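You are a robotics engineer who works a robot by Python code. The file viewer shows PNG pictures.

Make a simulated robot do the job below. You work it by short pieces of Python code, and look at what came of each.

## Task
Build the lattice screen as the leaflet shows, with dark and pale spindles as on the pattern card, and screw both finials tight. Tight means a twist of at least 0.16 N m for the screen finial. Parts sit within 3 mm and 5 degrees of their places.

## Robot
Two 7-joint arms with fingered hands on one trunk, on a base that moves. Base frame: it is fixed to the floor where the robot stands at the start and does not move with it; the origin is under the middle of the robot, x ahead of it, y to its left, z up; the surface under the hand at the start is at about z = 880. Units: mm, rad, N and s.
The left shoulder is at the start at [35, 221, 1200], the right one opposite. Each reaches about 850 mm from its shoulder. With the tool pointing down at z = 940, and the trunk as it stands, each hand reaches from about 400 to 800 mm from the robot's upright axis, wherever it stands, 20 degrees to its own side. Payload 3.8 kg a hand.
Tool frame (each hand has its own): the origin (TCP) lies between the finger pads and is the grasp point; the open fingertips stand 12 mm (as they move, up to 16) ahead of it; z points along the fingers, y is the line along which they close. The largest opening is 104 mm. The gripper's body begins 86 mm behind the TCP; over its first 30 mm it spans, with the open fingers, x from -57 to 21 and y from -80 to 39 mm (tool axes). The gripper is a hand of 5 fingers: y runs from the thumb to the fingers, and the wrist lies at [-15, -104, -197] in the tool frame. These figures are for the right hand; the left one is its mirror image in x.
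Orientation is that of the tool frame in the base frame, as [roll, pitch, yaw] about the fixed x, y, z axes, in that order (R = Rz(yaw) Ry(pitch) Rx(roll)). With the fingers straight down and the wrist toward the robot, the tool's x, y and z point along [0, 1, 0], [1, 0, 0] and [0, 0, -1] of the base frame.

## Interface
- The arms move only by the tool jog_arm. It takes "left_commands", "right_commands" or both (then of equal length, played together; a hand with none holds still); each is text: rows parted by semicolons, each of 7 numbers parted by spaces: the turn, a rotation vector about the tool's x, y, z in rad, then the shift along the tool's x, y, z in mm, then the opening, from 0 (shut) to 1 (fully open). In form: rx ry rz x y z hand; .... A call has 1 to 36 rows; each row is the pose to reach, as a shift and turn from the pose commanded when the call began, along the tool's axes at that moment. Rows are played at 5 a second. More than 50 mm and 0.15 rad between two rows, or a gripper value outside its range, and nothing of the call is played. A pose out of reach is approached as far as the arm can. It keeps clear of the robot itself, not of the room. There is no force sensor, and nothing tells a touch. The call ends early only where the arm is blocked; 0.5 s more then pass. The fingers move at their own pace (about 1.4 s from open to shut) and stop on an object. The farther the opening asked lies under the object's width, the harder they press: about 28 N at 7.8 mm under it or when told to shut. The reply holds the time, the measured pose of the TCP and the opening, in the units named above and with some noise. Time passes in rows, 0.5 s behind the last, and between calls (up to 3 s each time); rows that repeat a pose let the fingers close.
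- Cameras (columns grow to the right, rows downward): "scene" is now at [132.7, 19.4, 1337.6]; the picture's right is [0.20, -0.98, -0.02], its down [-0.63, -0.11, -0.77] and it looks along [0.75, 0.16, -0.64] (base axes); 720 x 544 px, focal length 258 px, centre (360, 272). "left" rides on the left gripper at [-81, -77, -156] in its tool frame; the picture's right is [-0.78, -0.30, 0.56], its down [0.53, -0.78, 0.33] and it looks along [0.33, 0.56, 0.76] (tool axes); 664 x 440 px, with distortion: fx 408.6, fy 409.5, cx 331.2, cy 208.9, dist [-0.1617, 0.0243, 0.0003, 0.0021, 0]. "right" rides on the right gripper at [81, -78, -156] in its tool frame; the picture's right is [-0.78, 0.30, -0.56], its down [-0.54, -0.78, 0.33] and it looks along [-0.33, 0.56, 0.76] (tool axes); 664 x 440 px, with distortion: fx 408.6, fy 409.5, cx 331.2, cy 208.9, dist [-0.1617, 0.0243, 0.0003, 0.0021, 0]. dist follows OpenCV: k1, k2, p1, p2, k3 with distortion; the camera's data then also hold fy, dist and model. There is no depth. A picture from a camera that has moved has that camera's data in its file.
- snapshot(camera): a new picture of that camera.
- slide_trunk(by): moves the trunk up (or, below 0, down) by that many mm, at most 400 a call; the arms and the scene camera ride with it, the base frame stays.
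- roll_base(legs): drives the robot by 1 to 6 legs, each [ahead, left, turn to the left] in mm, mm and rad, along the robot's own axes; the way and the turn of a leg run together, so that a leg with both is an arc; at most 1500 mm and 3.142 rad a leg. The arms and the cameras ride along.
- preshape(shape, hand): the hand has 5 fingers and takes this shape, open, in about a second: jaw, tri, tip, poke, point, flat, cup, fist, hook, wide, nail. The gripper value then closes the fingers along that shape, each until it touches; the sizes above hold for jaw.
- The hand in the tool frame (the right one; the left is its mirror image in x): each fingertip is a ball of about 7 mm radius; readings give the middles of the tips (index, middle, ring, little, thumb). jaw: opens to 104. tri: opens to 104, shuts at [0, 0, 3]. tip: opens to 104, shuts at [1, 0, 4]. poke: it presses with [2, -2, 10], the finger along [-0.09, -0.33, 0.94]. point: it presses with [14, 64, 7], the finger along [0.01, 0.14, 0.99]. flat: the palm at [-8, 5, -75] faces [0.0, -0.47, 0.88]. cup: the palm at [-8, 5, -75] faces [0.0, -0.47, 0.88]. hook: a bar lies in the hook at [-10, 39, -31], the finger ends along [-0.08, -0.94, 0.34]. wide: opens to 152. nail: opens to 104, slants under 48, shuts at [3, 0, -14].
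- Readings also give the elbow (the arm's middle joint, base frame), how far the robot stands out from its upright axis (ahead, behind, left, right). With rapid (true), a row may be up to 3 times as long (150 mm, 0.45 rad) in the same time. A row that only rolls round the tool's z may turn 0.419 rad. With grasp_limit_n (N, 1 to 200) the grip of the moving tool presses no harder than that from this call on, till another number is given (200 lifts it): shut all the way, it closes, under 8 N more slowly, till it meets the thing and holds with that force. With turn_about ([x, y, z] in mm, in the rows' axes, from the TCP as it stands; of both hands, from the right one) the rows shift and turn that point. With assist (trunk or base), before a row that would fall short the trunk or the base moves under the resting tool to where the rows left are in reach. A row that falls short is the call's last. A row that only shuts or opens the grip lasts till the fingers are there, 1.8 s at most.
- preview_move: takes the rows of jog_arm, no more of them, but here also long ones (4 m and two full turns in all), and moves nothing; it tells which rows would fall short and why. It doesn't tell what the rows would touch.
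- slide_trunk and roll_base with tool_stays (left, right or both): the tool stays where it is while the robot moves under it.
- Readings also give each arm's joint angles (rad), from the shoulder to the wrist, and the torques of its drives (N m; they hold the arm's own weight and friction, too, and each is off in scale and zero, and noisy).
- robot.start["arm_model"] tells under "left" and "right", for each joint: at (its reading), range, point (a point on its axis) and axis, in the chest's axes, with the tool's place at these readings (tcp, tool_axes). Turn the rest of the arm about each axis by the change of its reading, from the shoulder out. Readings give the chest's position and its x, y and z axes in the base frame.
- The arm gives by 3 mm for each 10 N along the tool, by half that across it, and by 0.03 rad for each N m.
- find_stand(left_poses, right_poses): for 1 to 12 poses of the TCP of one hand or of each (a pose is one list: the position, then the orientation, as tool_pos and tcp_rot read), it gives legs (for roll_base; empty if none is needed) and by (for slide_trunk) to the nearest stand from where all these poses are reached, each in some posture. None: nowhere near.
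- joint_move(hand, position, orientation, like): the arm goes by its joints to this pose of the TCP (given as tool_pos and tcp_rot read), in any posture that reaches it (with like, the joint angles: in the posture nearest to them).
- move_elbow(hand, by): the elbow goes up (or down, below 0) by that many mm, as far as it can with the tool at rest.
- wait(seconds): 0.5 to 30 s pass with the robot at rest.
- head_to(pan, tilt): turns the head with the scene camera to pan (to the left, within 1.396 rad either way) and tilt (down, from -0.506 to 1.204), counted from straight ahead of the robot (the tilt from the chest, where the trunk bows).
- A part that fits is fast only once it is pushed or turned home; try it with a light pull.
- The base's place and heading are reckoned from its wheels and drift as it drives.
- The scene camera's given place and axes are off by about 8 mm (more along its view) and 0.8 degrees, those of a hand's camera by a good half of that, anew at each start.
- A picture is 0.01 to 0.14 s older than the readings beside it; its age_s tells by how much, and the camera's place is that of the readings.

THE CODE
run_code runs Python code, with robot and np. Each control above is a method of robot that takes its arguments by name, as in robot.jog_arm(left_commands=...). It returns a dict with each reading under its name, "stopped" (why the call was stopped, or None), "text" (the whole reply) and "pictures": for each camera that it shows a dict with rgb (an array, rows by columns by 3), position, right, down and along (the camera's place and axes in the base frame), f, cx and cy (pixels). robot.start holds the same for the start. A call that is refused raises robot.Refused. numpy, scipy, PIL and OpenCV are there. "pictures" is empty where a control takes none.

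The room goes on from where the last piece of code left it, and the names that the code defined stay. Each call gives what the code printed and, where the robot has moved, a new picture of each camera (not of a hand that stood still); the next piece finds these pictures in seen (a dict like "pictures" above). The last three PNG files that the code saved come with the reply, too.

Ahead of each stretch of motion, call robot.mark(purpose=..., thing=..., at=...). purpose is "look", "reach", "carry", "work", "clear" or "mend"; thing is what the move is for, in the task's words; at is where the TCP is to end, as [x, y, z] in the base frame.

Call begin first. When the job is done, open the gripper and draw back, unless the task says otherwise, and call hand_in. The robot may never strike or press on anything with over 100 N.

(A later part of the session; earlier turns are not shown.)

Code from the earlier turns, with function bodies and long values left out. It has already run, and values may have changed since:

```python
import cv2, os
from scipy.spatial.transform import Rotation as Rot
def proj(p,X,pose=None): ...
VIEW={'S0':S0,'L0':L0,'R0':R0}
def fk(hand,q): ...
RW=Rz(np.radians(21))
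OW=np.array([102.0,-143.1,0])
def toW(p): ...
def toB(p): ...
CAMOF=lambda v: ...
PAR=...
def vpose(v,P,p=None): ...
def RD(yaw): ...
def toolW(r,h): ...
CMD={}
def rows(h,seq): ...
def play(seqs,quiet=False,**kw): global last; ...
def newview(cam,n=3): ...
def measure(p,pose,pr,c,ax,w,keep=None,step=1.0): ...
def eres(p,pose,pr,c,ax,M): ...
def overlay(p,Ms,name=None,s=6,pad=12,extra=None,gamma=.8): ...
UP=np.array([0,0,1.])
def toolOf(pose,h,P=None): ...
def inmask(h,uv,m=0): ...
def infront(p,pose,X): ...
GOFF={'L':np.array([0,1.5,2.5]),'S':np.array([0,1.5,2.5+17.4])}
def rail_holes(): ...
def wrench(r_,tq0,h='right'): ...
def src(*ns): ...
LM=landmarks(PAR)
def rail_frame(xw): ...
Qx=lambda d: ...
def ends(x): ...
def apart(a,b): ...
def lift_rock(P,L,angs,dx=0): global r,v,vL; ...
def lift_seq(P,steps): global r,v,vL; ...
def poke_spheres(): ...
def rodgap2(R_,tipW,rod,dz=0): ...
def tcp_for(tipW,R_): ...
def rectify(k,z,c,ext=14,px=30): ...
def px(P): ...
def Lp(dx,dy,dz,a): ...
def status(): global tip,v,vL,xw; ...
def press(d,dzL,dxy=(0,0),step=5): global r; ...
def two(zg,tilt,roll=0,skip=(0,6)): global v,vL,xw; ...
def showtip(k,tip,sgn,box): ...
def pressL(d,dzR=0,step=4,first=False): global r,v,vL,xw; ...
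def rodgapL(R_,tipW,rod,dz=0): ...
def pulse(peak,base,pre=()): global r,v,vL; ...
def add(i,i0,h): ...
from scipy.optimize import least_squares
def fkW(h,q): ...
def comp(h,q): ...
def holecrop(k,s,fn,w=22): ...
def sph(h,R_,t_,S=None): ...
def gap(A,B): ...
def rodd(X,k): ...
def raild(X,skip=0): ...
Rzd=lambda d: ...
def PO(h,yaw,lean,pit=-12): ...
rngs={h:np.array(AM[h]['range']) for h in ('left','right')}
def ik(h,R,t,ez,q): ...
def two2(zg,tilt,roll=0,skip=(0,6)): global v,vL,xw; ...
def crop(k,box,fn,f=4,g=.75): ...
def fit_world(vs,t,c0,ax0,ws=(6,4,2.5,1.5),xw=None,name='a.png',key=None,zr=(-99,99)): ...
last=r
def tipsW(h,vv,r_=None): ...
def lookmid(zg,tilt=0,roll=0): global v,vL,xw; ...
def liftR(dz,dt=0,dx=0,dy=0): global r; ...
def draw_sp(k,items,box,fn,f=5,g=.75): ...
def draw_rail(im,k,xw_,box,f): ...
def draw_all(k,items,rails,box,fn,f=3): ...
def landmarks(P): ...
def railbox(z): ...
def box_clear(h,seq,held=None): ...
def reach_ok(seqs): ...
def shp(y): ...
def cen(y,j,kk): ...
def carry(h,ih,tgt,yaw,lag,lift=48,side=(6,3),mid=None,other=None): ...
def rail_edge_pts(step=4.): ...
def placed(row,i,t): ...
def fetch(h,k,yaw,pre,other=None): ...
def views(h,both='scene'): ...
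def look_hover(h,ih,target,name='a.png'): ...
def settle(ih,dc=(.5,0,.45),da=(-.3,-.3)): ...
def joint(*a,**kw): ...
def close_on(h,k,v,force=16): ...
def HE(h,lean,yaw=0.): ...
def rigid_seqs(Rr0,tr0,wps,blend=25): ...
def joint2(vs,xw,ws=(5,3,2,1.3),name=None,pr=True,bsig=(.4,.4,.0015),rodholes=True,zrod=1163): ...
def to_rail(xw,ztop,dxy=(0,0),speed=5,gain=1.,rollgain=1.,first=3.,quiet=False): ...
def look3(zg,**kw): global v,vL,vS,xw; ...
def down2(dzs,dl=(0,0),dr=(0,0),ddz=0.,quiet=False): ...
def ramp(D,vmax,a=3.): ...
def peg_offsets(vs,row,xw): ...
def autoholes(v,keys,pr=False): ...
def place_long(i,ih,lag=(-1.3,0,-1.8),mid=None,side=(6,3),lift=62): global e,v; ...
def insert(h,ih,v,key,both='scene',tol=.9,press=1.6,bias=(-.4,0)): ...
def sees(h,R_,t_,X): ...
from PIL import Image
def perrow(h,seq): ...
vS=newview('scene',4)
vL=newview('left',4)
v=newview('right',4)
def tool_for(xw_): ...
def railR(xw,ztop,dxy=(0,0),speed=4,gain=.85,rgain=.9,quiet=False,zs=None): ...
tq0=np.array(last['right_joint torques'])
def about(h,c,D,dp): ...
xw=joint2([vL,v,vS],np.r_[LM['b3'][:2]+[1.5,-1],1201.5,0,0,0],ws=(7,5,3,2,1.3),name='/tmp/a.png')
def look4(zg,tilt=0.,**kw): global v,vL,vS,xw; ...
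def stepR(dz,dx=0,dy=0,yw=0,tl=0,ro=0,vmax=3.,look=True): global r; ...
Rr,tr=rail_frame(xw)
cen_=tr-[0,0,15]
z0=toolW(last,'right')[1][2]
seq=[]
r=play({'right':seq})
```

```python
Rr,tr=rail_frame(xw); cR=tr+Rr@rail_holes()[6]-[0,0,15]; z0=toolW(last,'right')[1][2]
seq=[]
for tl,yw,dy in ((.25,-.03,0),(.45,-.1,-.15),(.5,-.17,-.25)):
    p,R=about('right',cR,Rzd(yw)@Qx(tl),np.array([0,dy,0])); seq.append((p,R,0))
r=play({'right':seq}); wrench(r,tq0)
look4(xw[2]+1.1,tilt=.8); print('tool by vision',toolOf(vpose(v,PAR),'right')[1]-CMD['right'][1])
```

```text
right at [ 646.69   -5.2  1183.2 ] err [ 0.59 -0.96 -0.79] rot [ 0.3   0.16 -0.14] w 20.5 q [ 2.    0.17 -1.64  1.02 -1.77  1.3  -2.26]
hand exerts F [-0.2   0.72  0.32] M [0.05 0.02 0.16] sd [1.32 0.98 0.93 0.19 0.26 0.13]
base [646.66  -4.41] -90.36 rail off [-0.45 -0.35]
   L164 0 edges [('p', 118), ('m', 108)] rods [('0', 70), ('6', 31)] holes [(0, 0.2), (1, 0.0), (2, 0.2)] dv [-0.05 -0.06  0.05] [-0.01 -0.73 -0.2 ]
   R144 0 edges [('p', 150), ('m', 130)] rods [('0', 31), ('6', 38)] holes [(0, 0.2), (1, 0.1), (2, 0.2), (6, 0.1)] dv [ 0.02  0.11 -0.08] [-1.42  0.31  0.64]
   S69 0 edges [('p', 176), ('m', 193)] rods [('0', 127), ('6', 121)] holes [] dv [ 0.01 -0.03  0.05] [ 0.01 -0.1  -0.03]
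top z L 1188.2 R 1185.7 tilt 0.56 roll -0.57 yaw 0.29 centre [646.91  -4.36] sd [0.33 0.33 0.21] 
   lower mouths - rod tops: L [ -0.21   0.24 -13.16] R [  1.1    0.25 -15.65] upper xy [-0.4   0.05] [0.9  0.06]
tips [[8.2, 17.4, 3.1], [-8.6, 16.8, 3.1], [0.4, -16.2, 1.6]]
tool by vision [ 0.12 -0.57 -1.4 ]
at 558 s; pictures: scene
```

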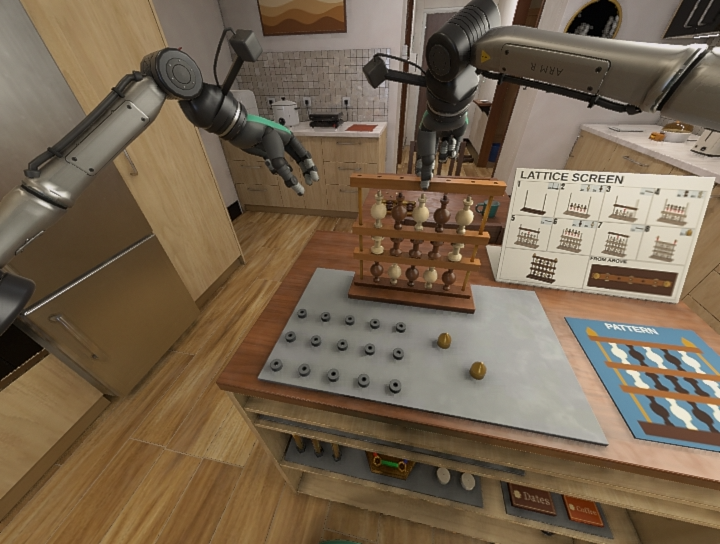

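```python
Rr,tr=rail_frame(xw); cen_=tr-[0,0,18]; z0=toolW(last,'right')[1][2]
seq=[]
for yw,tl,dz in ((-.15,0,0),(-.24,-.1,-.3),(-.24,-.3,-1.2),(-.24,-.5,-2.4)):
    p,R=about('right',cen_,Rzd(yw)@Qx(tl),np.array([0.0,0,dz])); seq.append((p,R,0))
r=play({'right':seq}); wrench(r,tq0)
look4(xw[2]-2.5,tilt=.3); print('tool by vision',toolOf(vpose(v,PAR),'right')[1]-CMD['right'][1])
```

```text
right at [ 645.36   -4.47 1181.1 ] err [-0.74 -0.37 -0.48] rot [0.45 0.04 0.04] w 20.3 q [ 2.    0.17 -1.64  1.02 -1.78  1.3  -2.26]
hand exerts F [ 0.31 -0.93 -0.37] M [0.16 0.   0.18] sd [1.32 0.98 0.93 0.19 0.26 0.13]
base [646.81  -4.36] -90.34 rail off [-0.49 -0.34]
   L165 0 edges [('p', 117), ('m', 110)] rods [('0', 70), ('6', 30)] holes [(0, 0.1), (1, 0.1), (2, 0.2)] dv [-0.01 -0.04 -0.01] [-0.2  -0.29 -0.11]
   R145 0 edges [('p', 157), ('m', 131)] rods [('0', 33), ('6', 36)] holes [(0, 0.2), (1, 0.0), (2, 0.1), (6, 0.1)] dv [-0.03  0.04  0.04] [ 0.32  0.73 -0.56]
   S70 0 edges [('p', 179), ('m', 203)] rods [('0', 123), ('6', 119)] holes [] dv [ 0.01 -0.02  0.01] [-0.12 -0.11 -0.2 ]
top z L 1184.0 R 1185.9 tilt -0.42 roll -0.66 yaw 0.08 centre [647.52  -3.91] sd [0.33 0.33 0.2 ] 
   lower mouths - rod tops: L [  0.78   0.3  -17.38] R [  1.1    0.3  -15.51] upper xy [0.55 0.45] [0.87 0.45]
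tips [[8.2, 17.4, 3.1], [-8.6, 16.8, 3.1], [0.4, -16.2, 1.6]]
tool by vision [ 0.8  -0.61 -1.13]
at 559 s; pictures: scene
```

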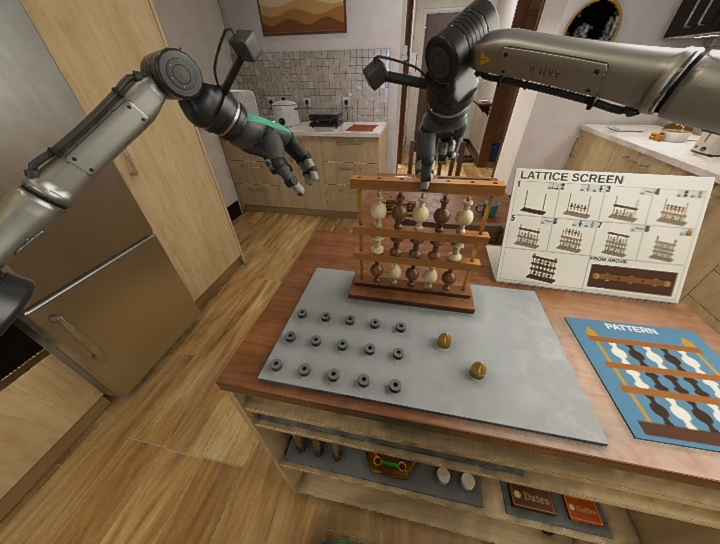

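```python
stepR(4.3,dx=-1.1,dy=-.4,tl=.1,ro=.4,vmax=2); print('tool by vision',toolOf(vpose(v,PAR),'right')[1]-CMD['right'][1])
```

```text
right at [ 645.3    -4.34 1178.4 ] err [0.25 0.17 1.11] rot [ 0.3   0.27 -0.02] w 20.3 q [ 2.    0.17 -1.65  1.02 -1.78  1.31 -2.26]
hand exerts F [ 0.12 -0.25  0.2 ] M [0.09 0.17 0.16] sd [1.32 0.98 0.93 0.19 0.26 0.13]
base [646.76  -4.24] -90.35 rail off [-0.47 -0.33]
   L166 0 edges [('p', 116), ('m', 110)] rods [('0', 61), ('6', 31)] holes [(1, 0.1), (2, 0.2)] dv [-0.02 -0.04 -0.02] [-0.31 -0.29 -0.18]
   R146 0 edges [('p', 149), ('m', 133)] rods [('0', 26), ('6', 35)] holes [(1, 0.1), (2, 0.2)] dv [-0.    0.05  0.02] [0.29 0.62 0.68]
   S71 0 edges [('p', 176), ('m', 191)] rods [('0', 120), ('6', 118)] holes [] dv [ 0.02 -0.04  0.03] [-0.08 -0.12 -0.06]
top z L 1178.9 R 1181.7 tilt -0.64 roll -0.30 yaw 0.30 centre [646.8   -3.85] sd [0.33 0.33 0.21] 
   lower mouths - rod tops: L [ -0.53   0.16 -22.48] R [  0.82   0.17 -19.63] upper xy [-0.63  0.39] [0.72 0.4 ]
tips [[8.2, 17.4, 3.1], [-8.6, 16.8, 3.1], [0.4, -16.2, 1.6]]
tool by vision [ 0.91 -0.11 -1.14]
at 560 s; pictures: scene, right
```

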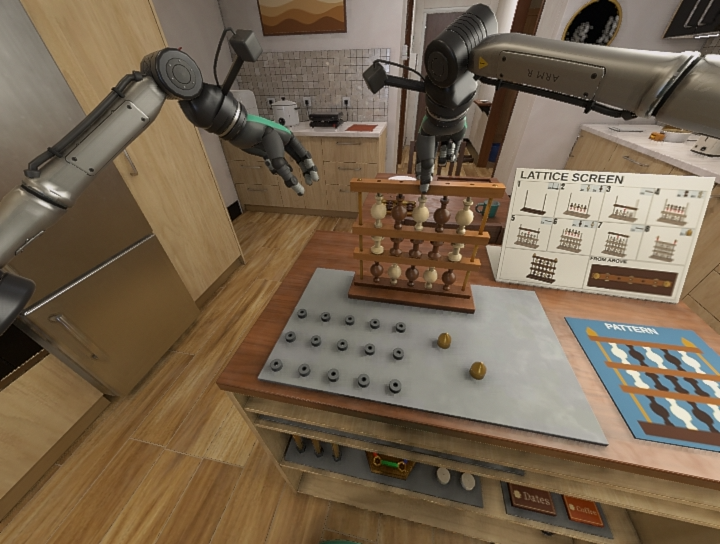

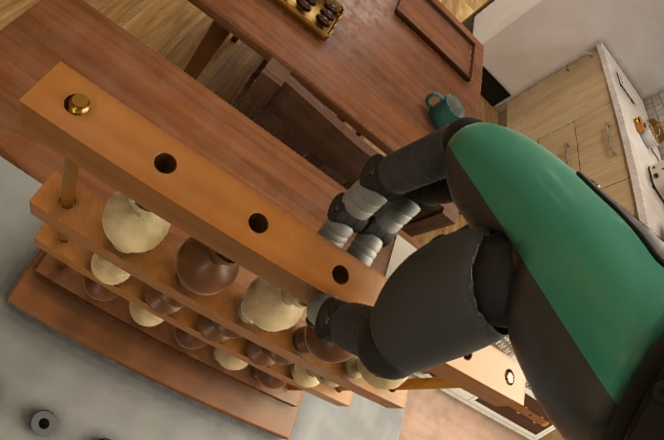

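```python
Rr,tr=rail_frame(xw); cL=tr+Rr@rail_holes()[0]-[0,0,18]
seq=[]
for yw,tl,dy,dz in ((-.15,.1,-.25,0),(-.23,.35,-.45,-.2),(-.23,.55,-.45,-1.),(-.23,.6,-.45,-2.2),(-.23,.6,-.45,-3.4)):
    p,R=about('right',cL,Rzd(yw)@Qx(tl),np.array([0.0,dy,dz])); seq.append((p,R,0))
r=play({'right':seq}); wrench(r,tq0)
look4(1175.6,tilt=0); print('tool by vision',toolOf(vpose(v,PAR),'right')[1]-CMD['right'][1]); crop(vS,(335,150,525,260),'/tmp/b.png',5)
```

```text
right at [ 644.51   -5.01 1173.3 ] err [-0.03  0.11  0.75] rot [ 0.1   0.38 -0.31] w 20.3 q [ 1.99  0.18 -1.65  1.04 -1.78  1.3  -2.23]
hand exerts F [-1.2   0.19 -0.87] M [0.01 0.18 0.11] sd [1.32 0.98 0.92 0.19 0.26 0.13]
base [646.65  -4.28] -90.36 rail off [-0.46 -0.33]
   L167 0 edges [('p', 122), ('m', 110)] rods [('0', 58), ('6', 31)] holes [(1, 0.1), (2, 0.1)] dv [-0.02 -0.03 -0.  ] [-0.39 -0.44 -0.26]
   R147 0 edges [('p', 152), ('m', 128)] rods [('0', 25), ('6', 33)] holes [(1, 0.2), (2, 0.2)] dv [-0.    0.03 -0.02] [-0.24  0.46  0.72]
   S72 0 edges [('p', 175), ('m', 195)] rods [('0', 118), ('6', 118)] holes [] dv [ 0.01 -0.03 -0.  ] [-0.16 -0.21  0.08]
top z L 1174.7 R 1177.0 tilt -0.50 roll -0.24 yaw 0.06 centre [646.13  -4.66] sd [0.34 0.33 0.21] 
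   lower mouths - rod tops: L [ -0.57  -0.56 -26.66] R [ -0.3   -0.55 -24.41] upper xy [-0.65 -0.39] [-0.39 -0.38]
tips [[8.2, 17.4, 3.1], [-8.6, 16.8, 3.1], [-0.8, -14.8, 2.6]]
tool by vision [ 0.57 -0.32 -0.96]
at 561 s; pictures: scene, right, b.png
```

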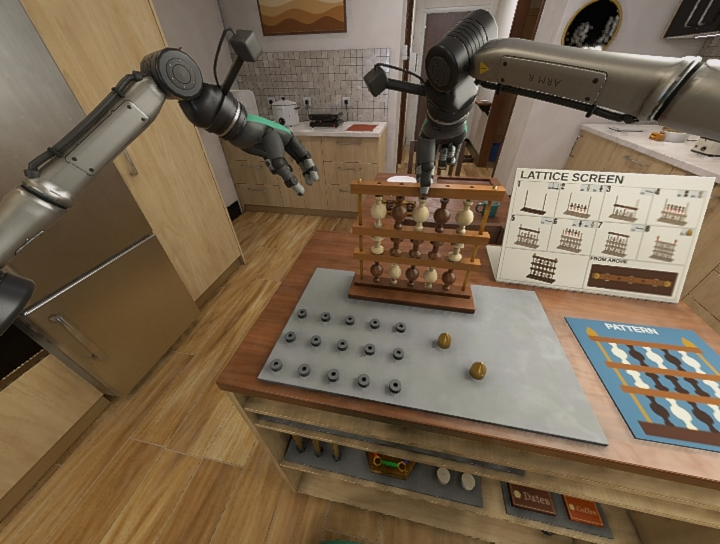

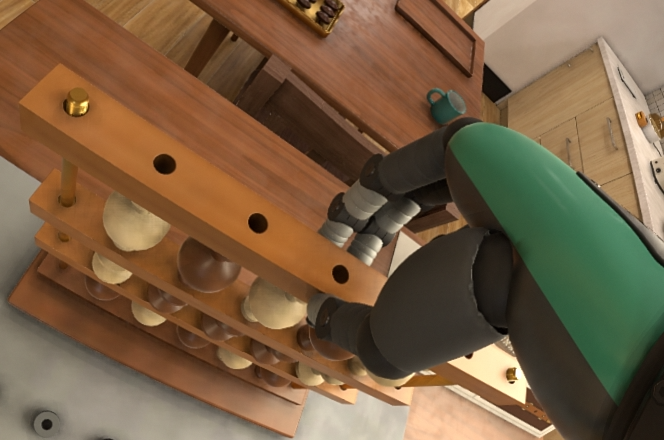

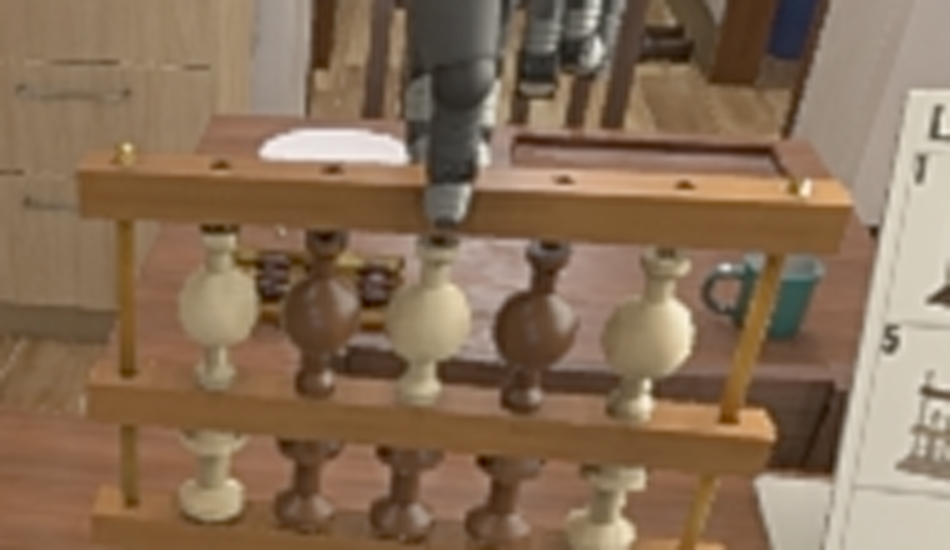

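```python
stepR(6.6,tl=.3,dy=.1,vmax=2); print('tool by vision',toolOf(vpose(v,PAR),'right')[1]-CMD['right'][1]); crop(vS,(335,150,525,260),'/tmp/b.png',5)
```

```text
right at [ 646.26   -6.32 1165.9 ] err [ 1.72 -1.25 -0.04] rot [ 0.14  0.15 -0.19] w 20.3 q [ 1.98  0.19 -1.65  1.07 -1.79  1.29 -2.22]
hand exerts F [-2.01 -0.99 -1.  ] M [0.1  0.04 0.17] sd [1.32 0.99 0.91 0.19 0.26 0.13]
base [646.78  -4.29] -90.37 rail off [-0.46 -0.28]
   L168 0 edges [('p', 116), ('m', 105)] rods [('0', 55), ('6', 30)] holes [(1, 0.2), (2, 0.2)] dv [-0.03 -0.01 -0.  ] [-0.55 -0.61 -0.08]
   R148 0 edges [('p', 153), ('m', 128)] rods [('0', 22), ('6', 32)] holes [(1, 0.1), (2, 0.2)] dv [ 0.    0.04 -0.03] [ 0.24  1.11 -0.56]
   S73 0 edges [('p', 177), ('m', 198)] rods [('0', 114), ('6', 113)] holes [] dv [ 0.01 -0.02 -0.01] [-0.22 -0.18 -0.14]
top z L 1169.1 R 1169.4 tilt -0.07 roll -0.08 yaw 0.05 centre [646.33  -4.58] sd [0.34 0.33 0.22] 
   lower mouths - rod tops: L [ -0.52  -0.32 -32.31] R [ -0.31  -0.32 -31.99] upper xy [-0.55 -0.29] [-0.34 -0.3 ]
tips [[8.2, 17.4, 3.1], [-8.6, 16.8, 3.1], [-0.8, -14.8, 2.6]]
tool by vision [ 0.8  -0.26 -1.13]
at 562 s; pictures: scene, right, b.png
```

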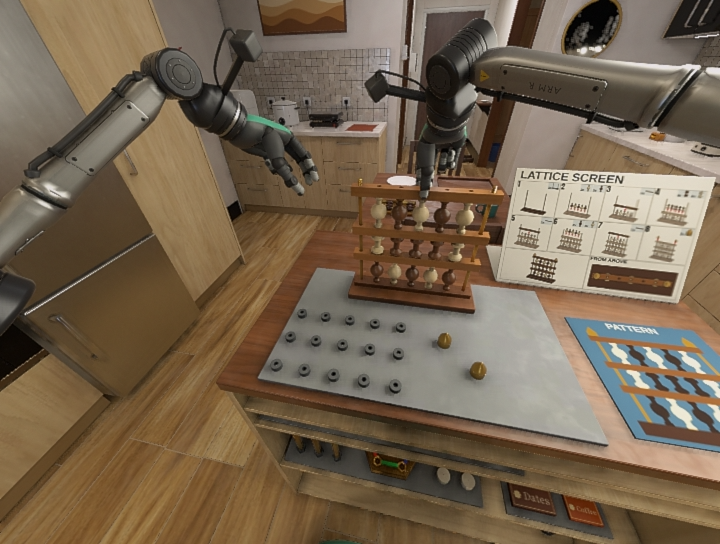

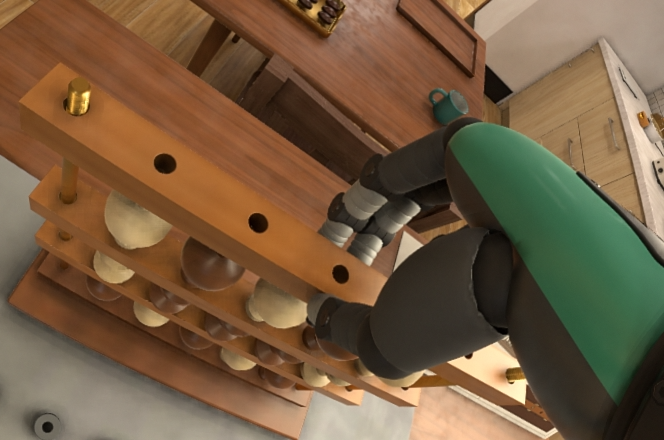

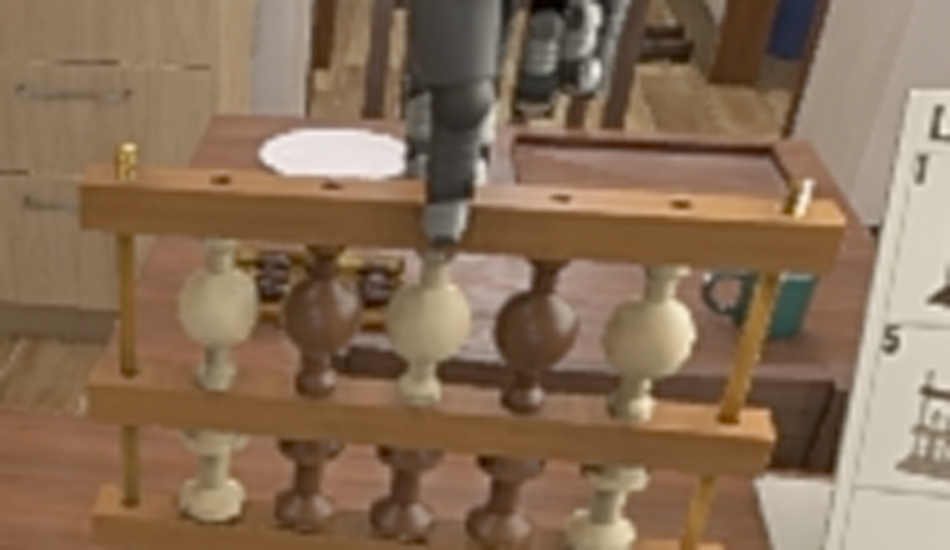

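```python
vS=newview('scene',12)
crop(vS,(495,160,720,310),'/tmp/a.png',5,g=1.2); crop(vS,(425,322,505,392),'/tmp/b.png',12)
vL=newview('left',8); crop(vL,(590,330,664,410),'/tmp/c.png',10)
```

```text
at 562 s; pictures: a.png, b.png, c.png
```

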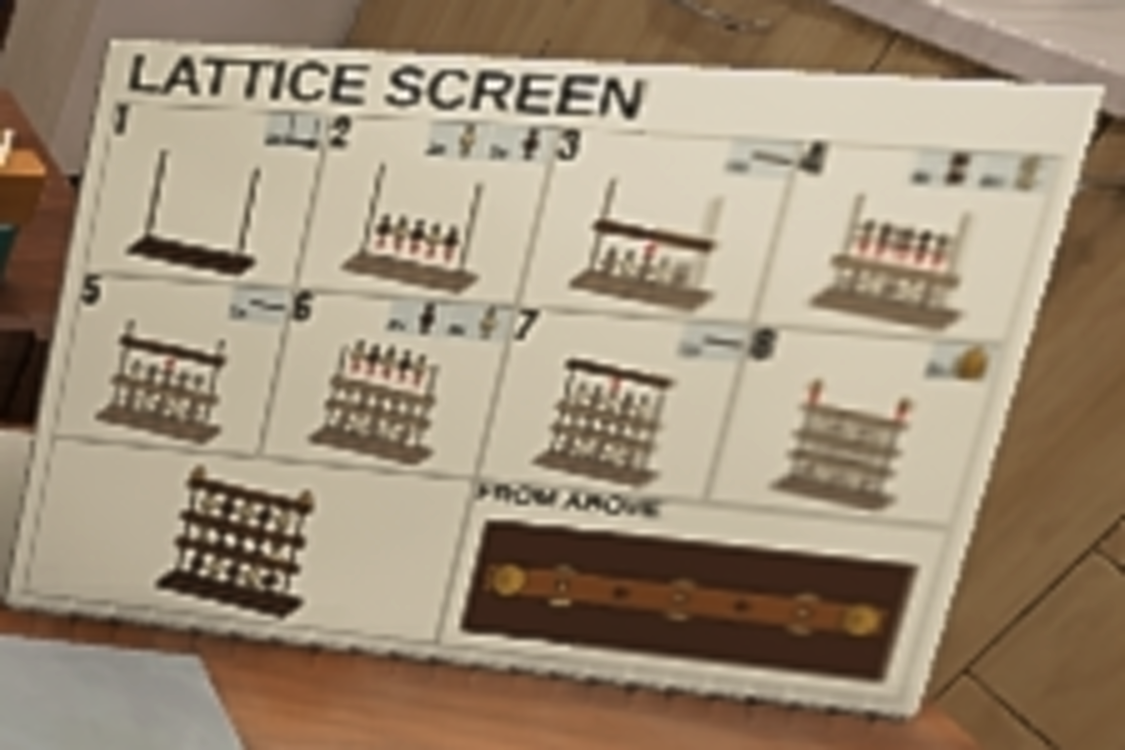

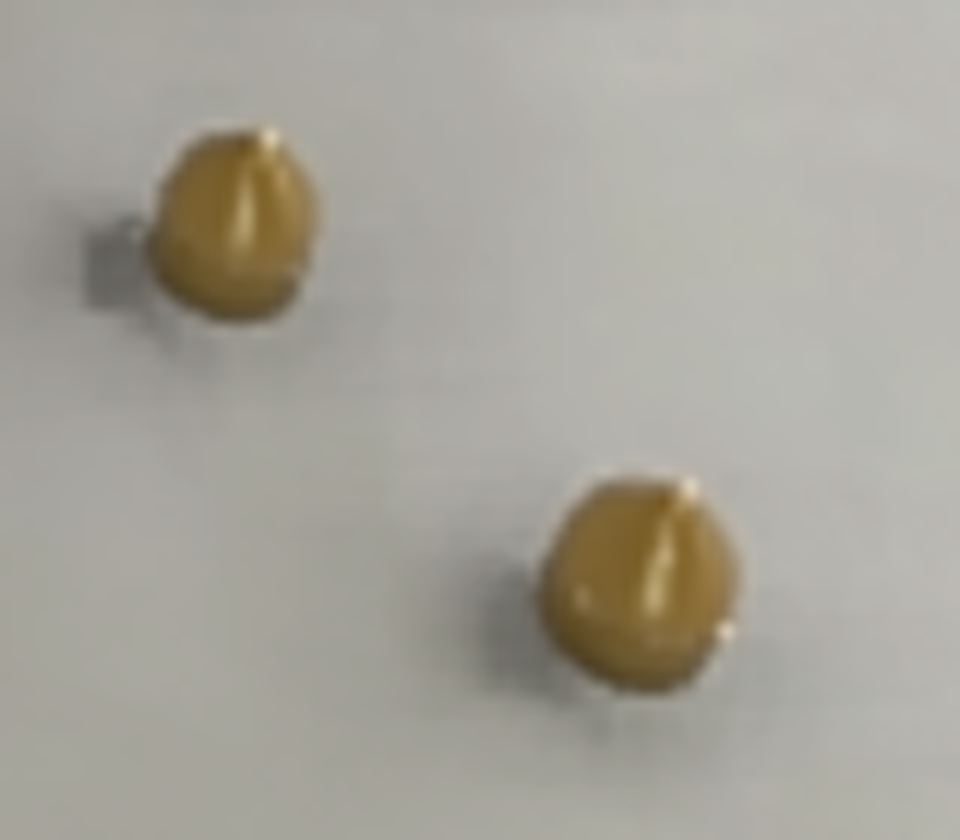

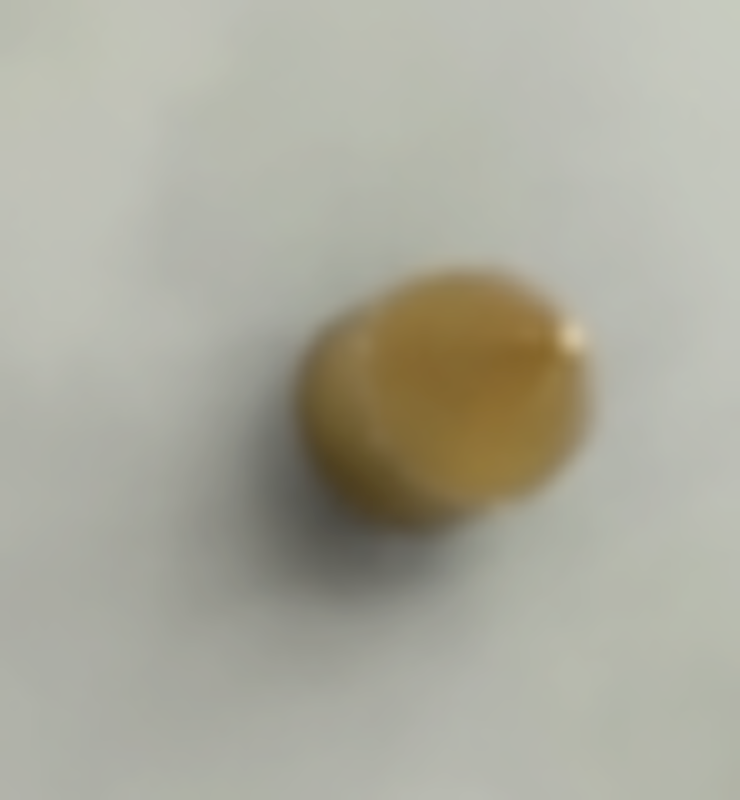

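```python
FIN={'F1':np.array([502,-84,905.]),'F2':np.array([442,-144,905.])}
cand=[]
for k,p in VIEW.items():
    if k[0]=='S' or k in('L0','R0') or 'rgb' not in p: continue
    try: P_=vpose(k,PAR)
    except Exception as e: continue
    for n,c in FIN.items():
        if not infront(p,P_,c)[0]: continue
        uv=proj(p,c,P_)
        if not(25<uv[0,0]<640 and 25<uv[0,1]<415) or inmask(CAMOF(k),uv,10)[0]: continue
        d=P_[1]-c; cand.append((round(np.linalg.norm(d)),k,n,round(np.degrees(np.arcsin(d[2]/np.linalg.norm(d)))),uv[0].round().astype(int).tolist(),'v'+k in PAR))
cand.sort(); print(len(cand)); print(cand[:40])
tiles=[]
for d,k,n,el,uv,_ in cand[:24]:
    u,v_=uv; im=np.pad(VIEW[k]['rgb'],((50,50),(50,50),(0,0)))[v_:v_+100,u:u+100]; im=cv2.resize(im,None,fx=2,fy=2,interpolation=cv2.INTER_CUBIC).copy(); cv2.putText(im,f'{k} {n} {el}',(2,14),0,.5,(255,0,0),1); tiles.append(im)
while len(tiles)%6: tiles.append(tiles[0]*0)
Image.fromarray(np.vstack([np.hstack(tiles[i:i+6]) for i in range(0,len(tiles),6)])).save('/tmp/a.png')
```

```text
54
[(202, 'L9', 'F1', 67, [529, 197], True), (205, 'L8', 'F1', 67, [532, 194], True), (219, 'L4', 'F1', 58, [621, 109], True), (221, 'L3', 'F1', 59, [618, 110], True), (250, 'L14', 'F1', 48, [507, 46], True), (251, 'L13', 'F1', 48, [509, 47], True), (263, 'L100', 'F2', 47, [501, 44], True), (263, 'L101', 'F2', 48, [497, 46], True), (288, 'L100', 'F1', 42, [373, 76], True), (289, 'L101', 'F1', 42, [371, 79], True), (301, 'L2', 'F1', 67, [614, 179], True), (313, 'R127', 'F2', 82, [61, 307], True), (320, 'R107', 'F2', 85, [85, 332], True), (320, 'R108', 'F2', 85, [85, 332], True), (320, 'R109', 'F2', 85, [86, 332], True), (320, 'R110', 'F2', 85, [87, 330], True), (320, 'R111', 'F2', 85, [86, 332], True), (335, 'R127', 'F1', 68, [58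, 188], True), (337, 'R107', 'F1', 71, [79, 215], True), (337, 'R108', 'F1', 71, [78, 215], True), (337, 'R109', 'F1', 71, [79, 215], True), (337, 'R111', 'F1', 71, [79, 215], True), (338, 'R110', 'F1', 71, [80, 214], True), (373, 'R58', 'F1', 81, [52, 411], True), (373, 'R64', 'F1', 80, [60, 407], True), (374, 'R61', 'F1', 80, [61, 405], True), (374, 'R62', 'F1', 80, [61, 405], True), (374, 'R63', 'F1', 80, [62, 405], True), (375, 'R60', 'F1', 80, [54, 408], True), (464, 'R1', 'F2', 89, [75, 376], True), (464, 'R2', 'F2', 89, [77, 377], False), (464, 'R3', 'F2', 89, [76, 377], False), (464, 'R4', 'F2', 89, [75, 377], False), (470, 'R1', 'F1', 81, [52, 293], True), (470, 'R2', 'F1', 81, [54, 294], False), (470, 'R3', 'F1', 81, [54, 294], False), (470, 'R4', 'F1', 81, [52, 294], False), (548, 'L153', 'F1', 56, [635, 365], False), (548, 'L162', 'F1', 56, [635, 365], True), (548, 'L163', 'F1', 56, [635, 365], True)]
at 562 s; pictures: a.png
```

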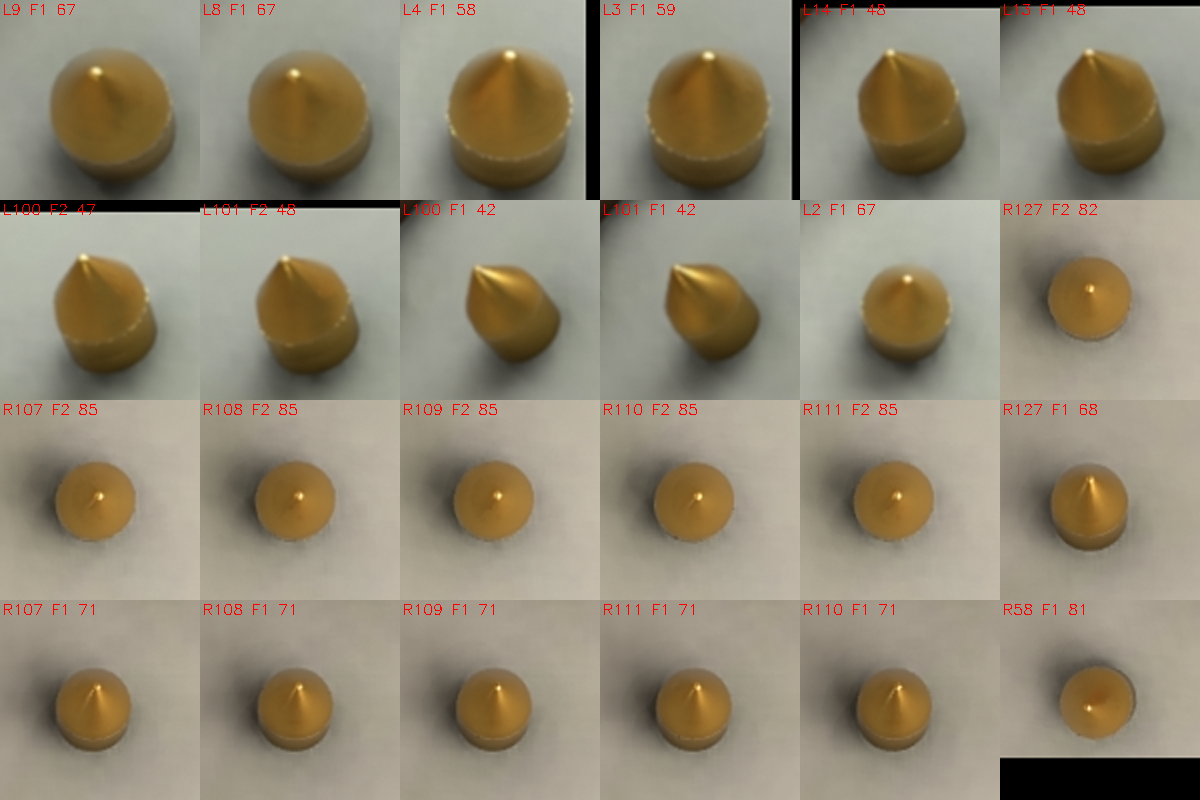

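```python
def fprof(s):  # r, cylinder height, total height ; origin at the bottom face
    r_,h1,h2=s[:3]; return np.array([[0,.01],[0.001,r_-.4],[.4,r_],[h1,r_],[h2-.5,1.0],[h2,.01]])
FV=[('L9','F1'),('L4','F1'),('L14','F1'),('L100','F2'),('L101','F2'),('L100','F1'),('L2','F1'),('R127','F2'),('R107','F2'),('R127','F1'),('R107','F1'),('R58','F1'),(vS,'F1'),(vS,'F2'),(vL,'F1')]
PAR.setdefault('v'+vS,PAR['vS73'].copy()); PAR.setdefault('v'+vL,PAR['vL168'].copy())
x=np.array([502,-84,442,-144,893.,14,15,32.])
for w in (7,5,3,2,1.5):
    Ms=[]
    for k,n in FV:
        c=np.r_[x[0:2] if n=='F1' else x[2:4],x[4]]; P_=vpose(k,PAR); Ms.append((k,n,P_,measure(VIEW[k],P_,fprof(x[5:]),c,UP,w*(.5 if k[0]=='S' else 1),None,1.5)))
    f=lambda x:np.concatenate([eres(VIEW[k],P_,fprof(x[5:]),np.r_[x[0:2] if n=='F1' else x[2:4],x[4]],UP,M) for k,n,P_,M in Ms])
    s=least_squares(f,x,loss='cauchy',f_scale=.4*max(1,w/2)); x=s.x; print(w,x,np.median(abs(s.fun)))
ims=[cv2.resize(overlay(VIEW[k],[M],None,4,pad=6),(240,240)) for k,n,P_,M in Ms]
Image.fromarray(np.vstack([np.hstack(ims[i:i+5]) for i in range(0,15,5)])).save('/tmp/a.png')
```

```text
7 [ 499.39  -83.38  440.42 -142.38  888.67   12.81   21.14   37.93] 0.5310159877214263
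5 [ 499.31  -83.41  440.38 -142.42  888.67   13.06   20.62   38.23] 0.4413739597361307
3 [ 499.39  -83.5   440.51 -142.54  888.59   13.15   20.29   38.23] 0.43252683380621615
2 [ 499.46  -83.63  440.54 -142.61  888.55   13.23   19.97   38.43] 0.37760156403548145
1.5 [ 499.47  -83.62  440.59 -142.65  888.51   13.27   19.71   38.21] 0.33320820855183797
at 562 s; pictures: a.png
```

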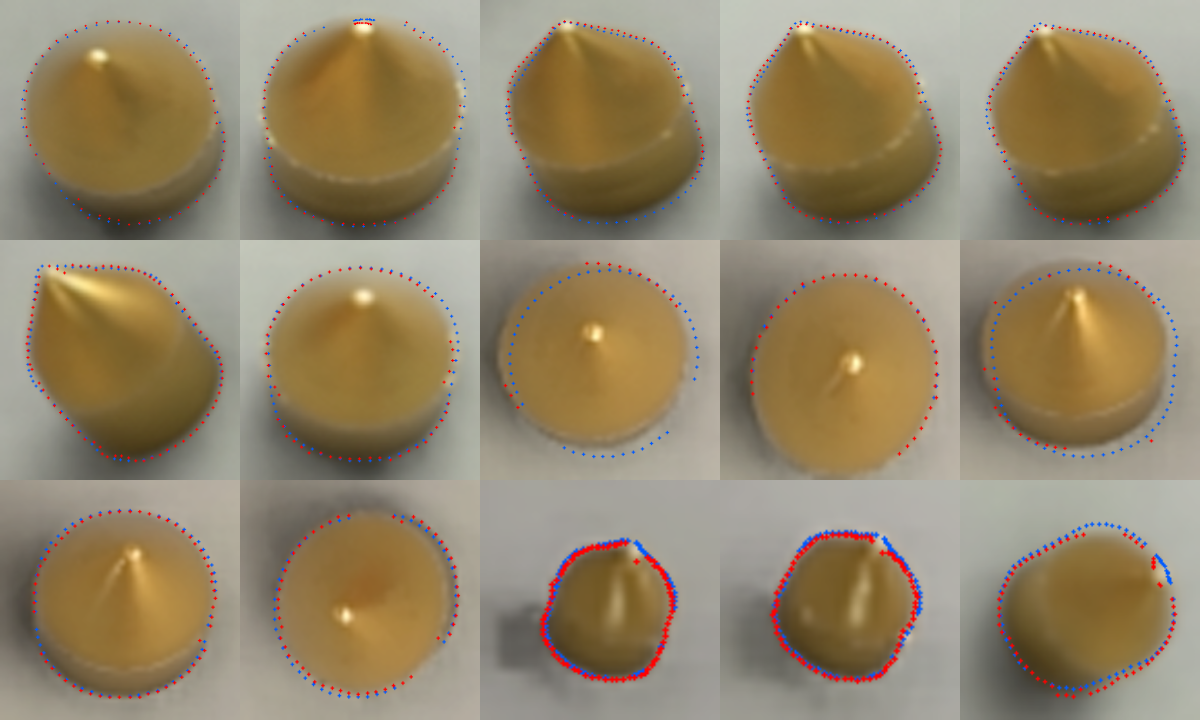

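```python
FV2=[('L9','F1'),('L4','F1'),('L14','F1'),('L100','F2'),('L101','F2'),('L100','F1'),('L2','F1'),('R107','F2'),('R107','F1')]
y=np.r_[13.4,18.5,37.,np.zeros(2*len(FV2))]; c0={'F1':np.r_[499.5,-83.6,889.56],'F2':np.r_[440.6,-142.6,889.56]}
for w in (2.5,2,1.5,1.3):
    Ms=[(k,n,vpose(k,PAR),measure(VIEW[k],vpose(k,PAR),fprof(y),c0[n]+np.r_[y[3+2*j:5+2*j],0],UP,w,None,1.)) for j,(k,n) in enumerate(FV2)]
    f=lambda y:np.r_[np.concatenate([eres(VIEW[k],P_,fprof(y),c0[n]+np.r_[y[3+2*j:5+2*j],0],UP,M) for j,(k,n,P_,M) in enumerate(Ms)]),y[3:]*.3]
    s=least_squares(f,y,loss='cauchy',f_scale=.4); y=s.x
print(y[:3],y[3:].reshape(-1,2).round(1).tolist(),np.median(abs(s.fun)))
print(GOFF); am=robot.start['arm_model']; print([j['range'] for j in am['right']['joints']] if 'joints' in am['right'] else am['right'])
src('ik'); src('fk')
print({k:v for k,v in last.items() if 'chest' in k})
```

```text
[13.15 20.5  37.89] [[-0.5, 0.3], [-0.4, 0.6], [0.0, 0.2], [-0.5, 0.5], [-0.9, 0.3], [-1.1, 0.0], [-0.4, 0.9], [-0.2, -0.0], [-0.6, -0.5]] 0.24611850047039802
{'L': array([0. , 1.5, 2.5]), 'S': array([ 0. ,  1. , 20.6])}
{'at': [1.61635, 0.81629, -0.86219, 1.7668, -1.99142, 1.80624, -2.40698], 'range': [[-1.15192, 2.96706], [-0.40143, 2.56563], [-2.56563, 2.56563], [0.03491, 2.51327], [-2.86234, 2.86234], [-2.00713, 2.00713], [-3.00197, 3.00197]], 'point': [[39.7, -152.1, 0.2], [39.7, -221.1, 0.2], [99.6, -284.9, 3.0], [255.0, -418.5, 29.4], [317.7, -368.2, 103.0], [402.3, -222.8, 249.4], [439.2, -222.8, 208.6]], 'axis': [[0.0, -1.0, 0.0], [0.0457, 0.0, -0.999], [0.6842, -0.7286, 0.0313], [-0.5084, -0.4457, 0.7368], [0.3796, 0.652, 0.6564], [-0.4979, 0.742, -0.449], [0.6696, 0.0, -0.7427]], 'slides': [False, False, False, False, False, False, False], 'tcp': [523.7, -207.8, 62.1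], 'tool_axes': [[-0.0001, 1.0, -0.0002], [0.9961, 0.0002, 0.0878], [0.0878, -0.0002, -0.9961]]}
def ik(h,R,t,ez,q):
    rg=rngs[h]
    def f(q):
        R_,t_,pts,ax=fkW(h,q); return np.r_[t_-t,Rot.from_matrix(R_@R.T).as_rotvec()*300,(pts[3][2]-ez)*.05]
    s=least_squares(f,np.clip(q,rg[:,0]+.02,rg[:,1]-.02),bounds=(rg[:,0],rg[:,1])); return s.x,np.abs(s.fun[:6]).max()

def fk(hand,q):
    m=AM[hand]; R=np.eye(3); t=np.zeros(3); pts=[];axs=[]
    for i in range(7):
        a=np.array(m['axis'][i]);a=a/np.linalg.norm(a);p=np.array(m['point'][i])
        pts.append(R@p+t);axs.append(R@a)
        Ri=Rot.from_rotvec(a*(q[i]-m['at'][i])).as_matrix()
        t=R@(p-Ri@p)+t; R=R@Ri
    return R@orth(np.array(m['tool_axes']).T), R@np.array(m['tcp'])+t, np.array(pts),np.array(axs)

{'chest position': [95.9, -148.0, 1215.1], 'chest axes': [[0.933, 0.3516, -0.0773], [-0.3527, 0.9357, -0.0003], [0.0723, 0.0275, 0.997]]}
at 562 s; pictures: none, as the robot has not moved
```

```python
FS=np.array([13.15,20.2,37.9]); FIN={'F1':np.r_[499.1,-83.4,889.56],'F2':np.r_[439.9,-142.4,889.56]}
def pv(h,seq): 
    t=robot.preview_move(**{h+'_commands':rows(h,seq)})['text']; return t
tR=np.r_[LM['t6'][:2],1192.]; tL=np.r_[LM['t0'][:2],1192.]
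up=CMD['right'][1]+[0,0,50]
for ys in ([0,15,25,35,45,55,65],[0,-30,-60,-90,-110,-130,-150,-165,-180,-195,-210]):
    print(ys, pv('right',[(up,RD(0),.4)]+[(tR,RD(y_),.4) for y_ in ys])[:900]); print()
for ys in ([0,-15,-25,-35,-45,-55,-65],[0,30,60,90,110,130,150,165,180,195,210]):
    print(ys, pv('left',[(tL+[0,40,50],RD(0),.4)]+[(tL,RD(y_),.4) for y_ in ys])[:900]); print()
```

```text
[0, 15, 25, 35, 45, 55, 65] right hand would fall short: row 5, 6, 7, 8 (row 5: joint 7 at its end (1 is at the shoulder); short by 2.0 mm and 0.14 rad; another posture of the arm reaches the last pose; with assist the robot looks for a place from which the rows are in reach)
right fingertips at the last pose, as now bent (base frame): [[745.0, -18.0, 1188.0], [762.0, -19.0, 1188.0], [777.0, -43.0, 1256.0], [789.0, -45.0, 1261.0], [751.0, -51.0, 1189.0]]

[0, -30, -60, -90, -110, -130, -150, -165, -180, -195, -210] right hand would fall short: row 5, 6, 7, 8, 9, 10, 11, 12 (row 5: the arm is stretched; short by 1.0 mm and 0.314 rad; no clear posture reaches the last pose from here; it does with the base 200.0 mm ahead and 0.0 to the left; with assist the robot looks for a place from which the rows are in reach)
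right fingertips at the last pose, as now bent (base frame): [[734.0, -42.0, 1188.0], [737.0, -24.0, 1188.0], [761.0, -12.0, 1256.0], [764.0, 0.0, 1261.0], [767.0, -38.0, 1189.0]]

[0, -15, -25, -35, -45, -55, -65] every row is in reach
left fingertips at the last pose, as now bent (base frame): [[676.0, 178.0, 1187.0], [688.0, 189.0, 1187.0], [673.0, 226.0, 1246.0], [681.0, 236.0, 1253.0], [638.0, 225.0, 1188.0]]

[0, 30, 60, 90, 110, 130, 150, 165, 180, 195, 210] left hand would fall short: row 5, 6, 7, 8, 9, 10, 11, 12 (row 5: the arm is stretched; short by 1.0 mm and 0.297 rad; no clear posture reaches the last pose from here; it does with the base 200.0 mm ahead and 0.0 to the left; with assist the robot looks for a place from which the rows are in reach)
left fingertips at the last pose, as now bent (base frame): [[636.0, 186.0, 1187.0], [649.0, 175.0, 1187.0], [684.0, 193.0, 1246.0], [694.0, 186.0, 1253.0], [680.0, 228.0, 1188.0]]
at 562 s; pictures: scene
```

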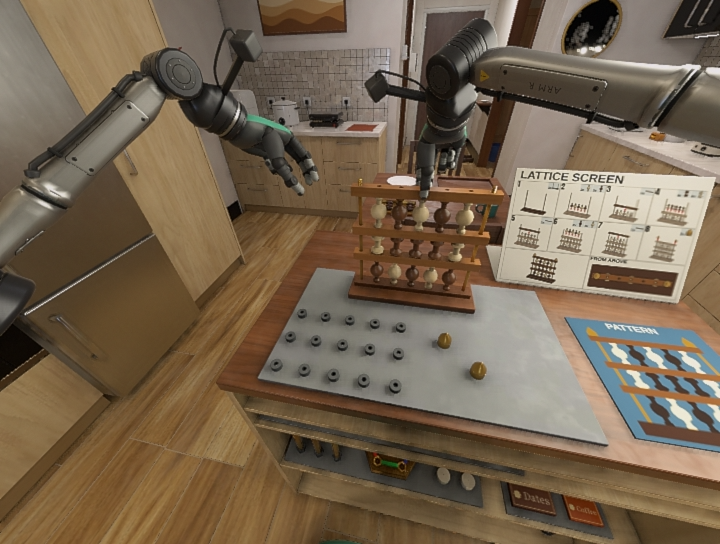

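```python
print(last['text'][:2500]); print(OW,np.degrees(np.arctan2(RW[1,0],RW[0,0])))
def poseB(p,R): return [float(x) for x in np.r_[toB(p),Rot.from_matrix(RW@R).as_euler('xyz')]]
for ys in ([20,-30,-90],[20,-30,-90,-110],[20,-30,-90,-130],[20,-30,-90,-150]):
    f=robot.find_stand(right_poses=[poseB(tR,RD(y_)) for y_ in ys]); print(ys,f['text'][:300])
```

```text
clock: 562.5
left_tool_pos: [574.2, 269.0, 1187.6]
left_tcp_rot: [-3.14, 0.517, 1.936]
left_grip_width: 45.4
left_shape: tri
left_fingertips: [[-6.9, 29.3, 4.7], [9.0, 30.0, 4.0], [25.1, -7.4, -55.4], [36.8, -7.3, -62.1], [0.0, -31.2, 3.1]]
left_joint angles: [1.424, 0.951, -0.846, 1.555, 1.461, -1.302, 0.7]
left_joint torques: [14.57, 1.88, 7.94, 0.58, 0.21, 0.83, -0.17]
left_elbow: [150.7, 345.6, 1187.9]
right_tool_pos: [707.6, 82.6, 1165.9]
right_tcp_rot: [3.124, -0.007, 1.93]
right_grip_width: 20.3
right_shape: tri
right_fingertips: [[8.2, 17.4, 3.1], [-8.6, 16.8, 3.1], [-24.6, -5.3, -65.0], [-36.5, -6.9, -69.7], [-0.8, -14.8, 2.6]]
right_joint angles: [1.981, 0.192, -1.653, 1.068, -1.791, 1.286, -2.217]
right_joint torques: [22.87, 1.78, 8.47, -1.68, -0.56, -0.32, -0.01]
right_elbow: [478.5, -268.6, 1305.5]
right joints allow a turn about the tool's z of: [0.873, -0.524]
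trunk travel left (down, up): [-288.0, 169.0]
robot x, y, heading: [102.0, -143.1, 0.359]
stands out: [701.0, 361.0, 522.0, 358.0]
chest position: [95.9, -148.0, 1215.1]
chest axes: [[0.933, 0.3516, -0.0773], [-0.3527, 0.9357, -0.0003], [0.0723, 0.0275, 0.997]]
head pan, tilt: [0.201, 0.611]
[ 102.  -143.1    0. ] 21.0
[20, -30, -90] legs: [[75.0, 75.0, 0.0], [0.0, 0.0, 0.262]]
by: 0.0
[20, -30, -90, -110] legs: [[0.0, 0.0, 1.047]]
by: 0.0
[20, -30, -90, -130] legs: [[0.0, 0.0, 1.047]]
by: 100.0
[20, -30, -90, -150] legs: [[0.0, 0.0, 1.047]]
by: 100.0
at 562 s; pictures: scene
```

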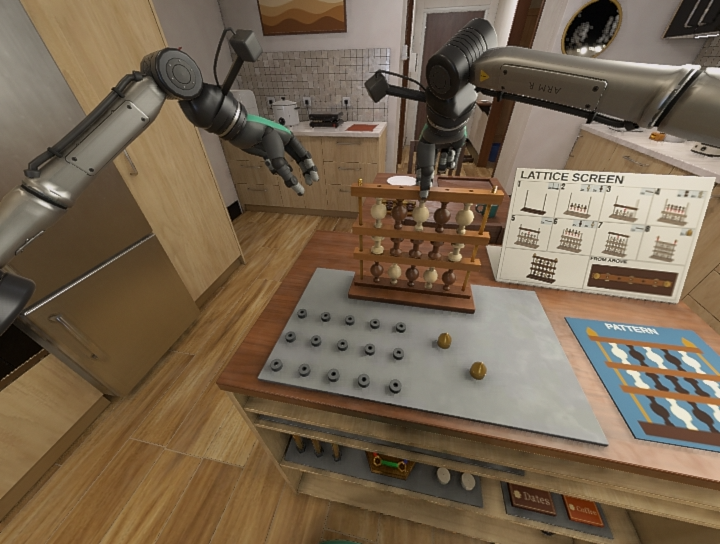

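```python
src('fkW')
def fkT(h,q,dz=0):
    R_,t_,pts,ax=fk(h,q); Ca=np.array(last['chest axes']).T; cp=np.array(last['chest position'])+[0,0,dz]
    return RW.T@Ca@R_,toW(Ca@t_+cp),np.array([toW(Ca@p+cp) for p in pts])
def ikT(h,R,t,ez,q,dz=0,w=.05):
    rg=rngs[h]
    def f(q):
        R_,t_,pts=fkT(h,q,dz); return np.r_[t_-t,Rot.from_matrix(R_@R.T).as_rotvec()*300,(pts[3][2]-ez)*w]
    s=least_squares(f,np.clip(q,rg[:,0]+.06,rg[:,1]-.06),bounds=(rg[:,0]+.05,rg[:,1]-.05)); return s.x,np.abs(s.fun[:6]).max(),fkT(h,s.x,dz)[2][3]
q0=np.array(last['right_joint angles']); print(fkT('right',q0)[1],fkT('right',q0)[2].round())
for dz in (0,150):
  for ez in (1100,1200,1300,1400):
    out=[]
    for ys in (range(0,131,10),range(0,-181,-10)):
        q=q0.copy(); ok=None
        for y_ in ys:
            q,e,el=ikT('right',RD(y_),tR,ez+dz,q,dz,w=.01)
            if e>.5: break
            ok=(y_,q.round(2).tolist(),round(el[2]))
        out.append(ok)
    print(dz,ez,out)
```

```text
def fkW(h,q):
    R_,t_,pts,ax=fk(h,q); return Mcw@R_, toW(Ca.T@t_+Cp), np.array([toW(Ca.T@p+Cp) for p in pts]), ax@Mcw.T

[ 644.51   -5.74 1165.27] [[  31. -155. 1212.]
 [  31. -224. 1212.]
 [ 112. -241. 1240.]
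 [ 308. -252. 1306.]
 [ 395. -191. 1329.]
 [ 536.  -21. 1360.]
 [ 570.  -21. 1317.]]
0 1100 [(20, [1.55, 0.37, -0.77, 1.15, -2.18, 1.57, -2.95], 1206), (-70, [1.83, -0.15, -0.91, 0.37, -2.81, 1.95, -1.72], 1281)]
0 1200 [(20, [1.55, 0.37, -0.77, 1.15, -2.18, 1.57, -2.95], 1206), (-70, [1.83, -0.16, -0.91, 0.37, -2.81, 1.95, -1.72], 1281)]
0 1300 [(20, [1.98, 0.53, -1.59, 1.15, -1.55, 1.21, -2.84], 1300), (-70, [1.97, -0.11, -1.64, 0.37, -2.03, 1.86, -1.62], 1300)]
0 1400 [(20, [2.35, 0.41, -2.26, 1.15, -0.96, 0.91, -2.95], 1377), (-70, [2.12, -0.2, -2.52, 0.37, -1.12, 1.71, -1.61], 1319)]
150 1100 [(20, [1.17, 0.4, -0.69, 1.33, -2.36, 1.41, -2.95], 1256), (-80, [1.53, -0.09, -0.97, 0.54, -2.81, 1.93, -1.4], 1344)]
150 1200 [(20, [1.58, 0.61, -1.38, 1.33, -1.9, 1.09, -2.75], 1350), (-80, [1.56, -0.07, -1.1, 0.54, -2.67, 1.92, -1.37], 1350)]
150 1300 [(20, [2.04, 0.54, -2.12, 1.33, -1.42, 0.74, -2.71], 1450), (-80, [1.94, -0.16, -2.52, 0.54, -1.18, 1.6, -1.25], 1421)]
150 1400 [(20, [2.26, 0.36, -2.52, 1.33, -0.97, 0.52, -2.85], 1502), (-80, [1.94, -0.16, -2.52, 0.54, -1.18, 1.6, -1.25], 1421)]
at 562 s; pictures: none, as the robot has not moved
```

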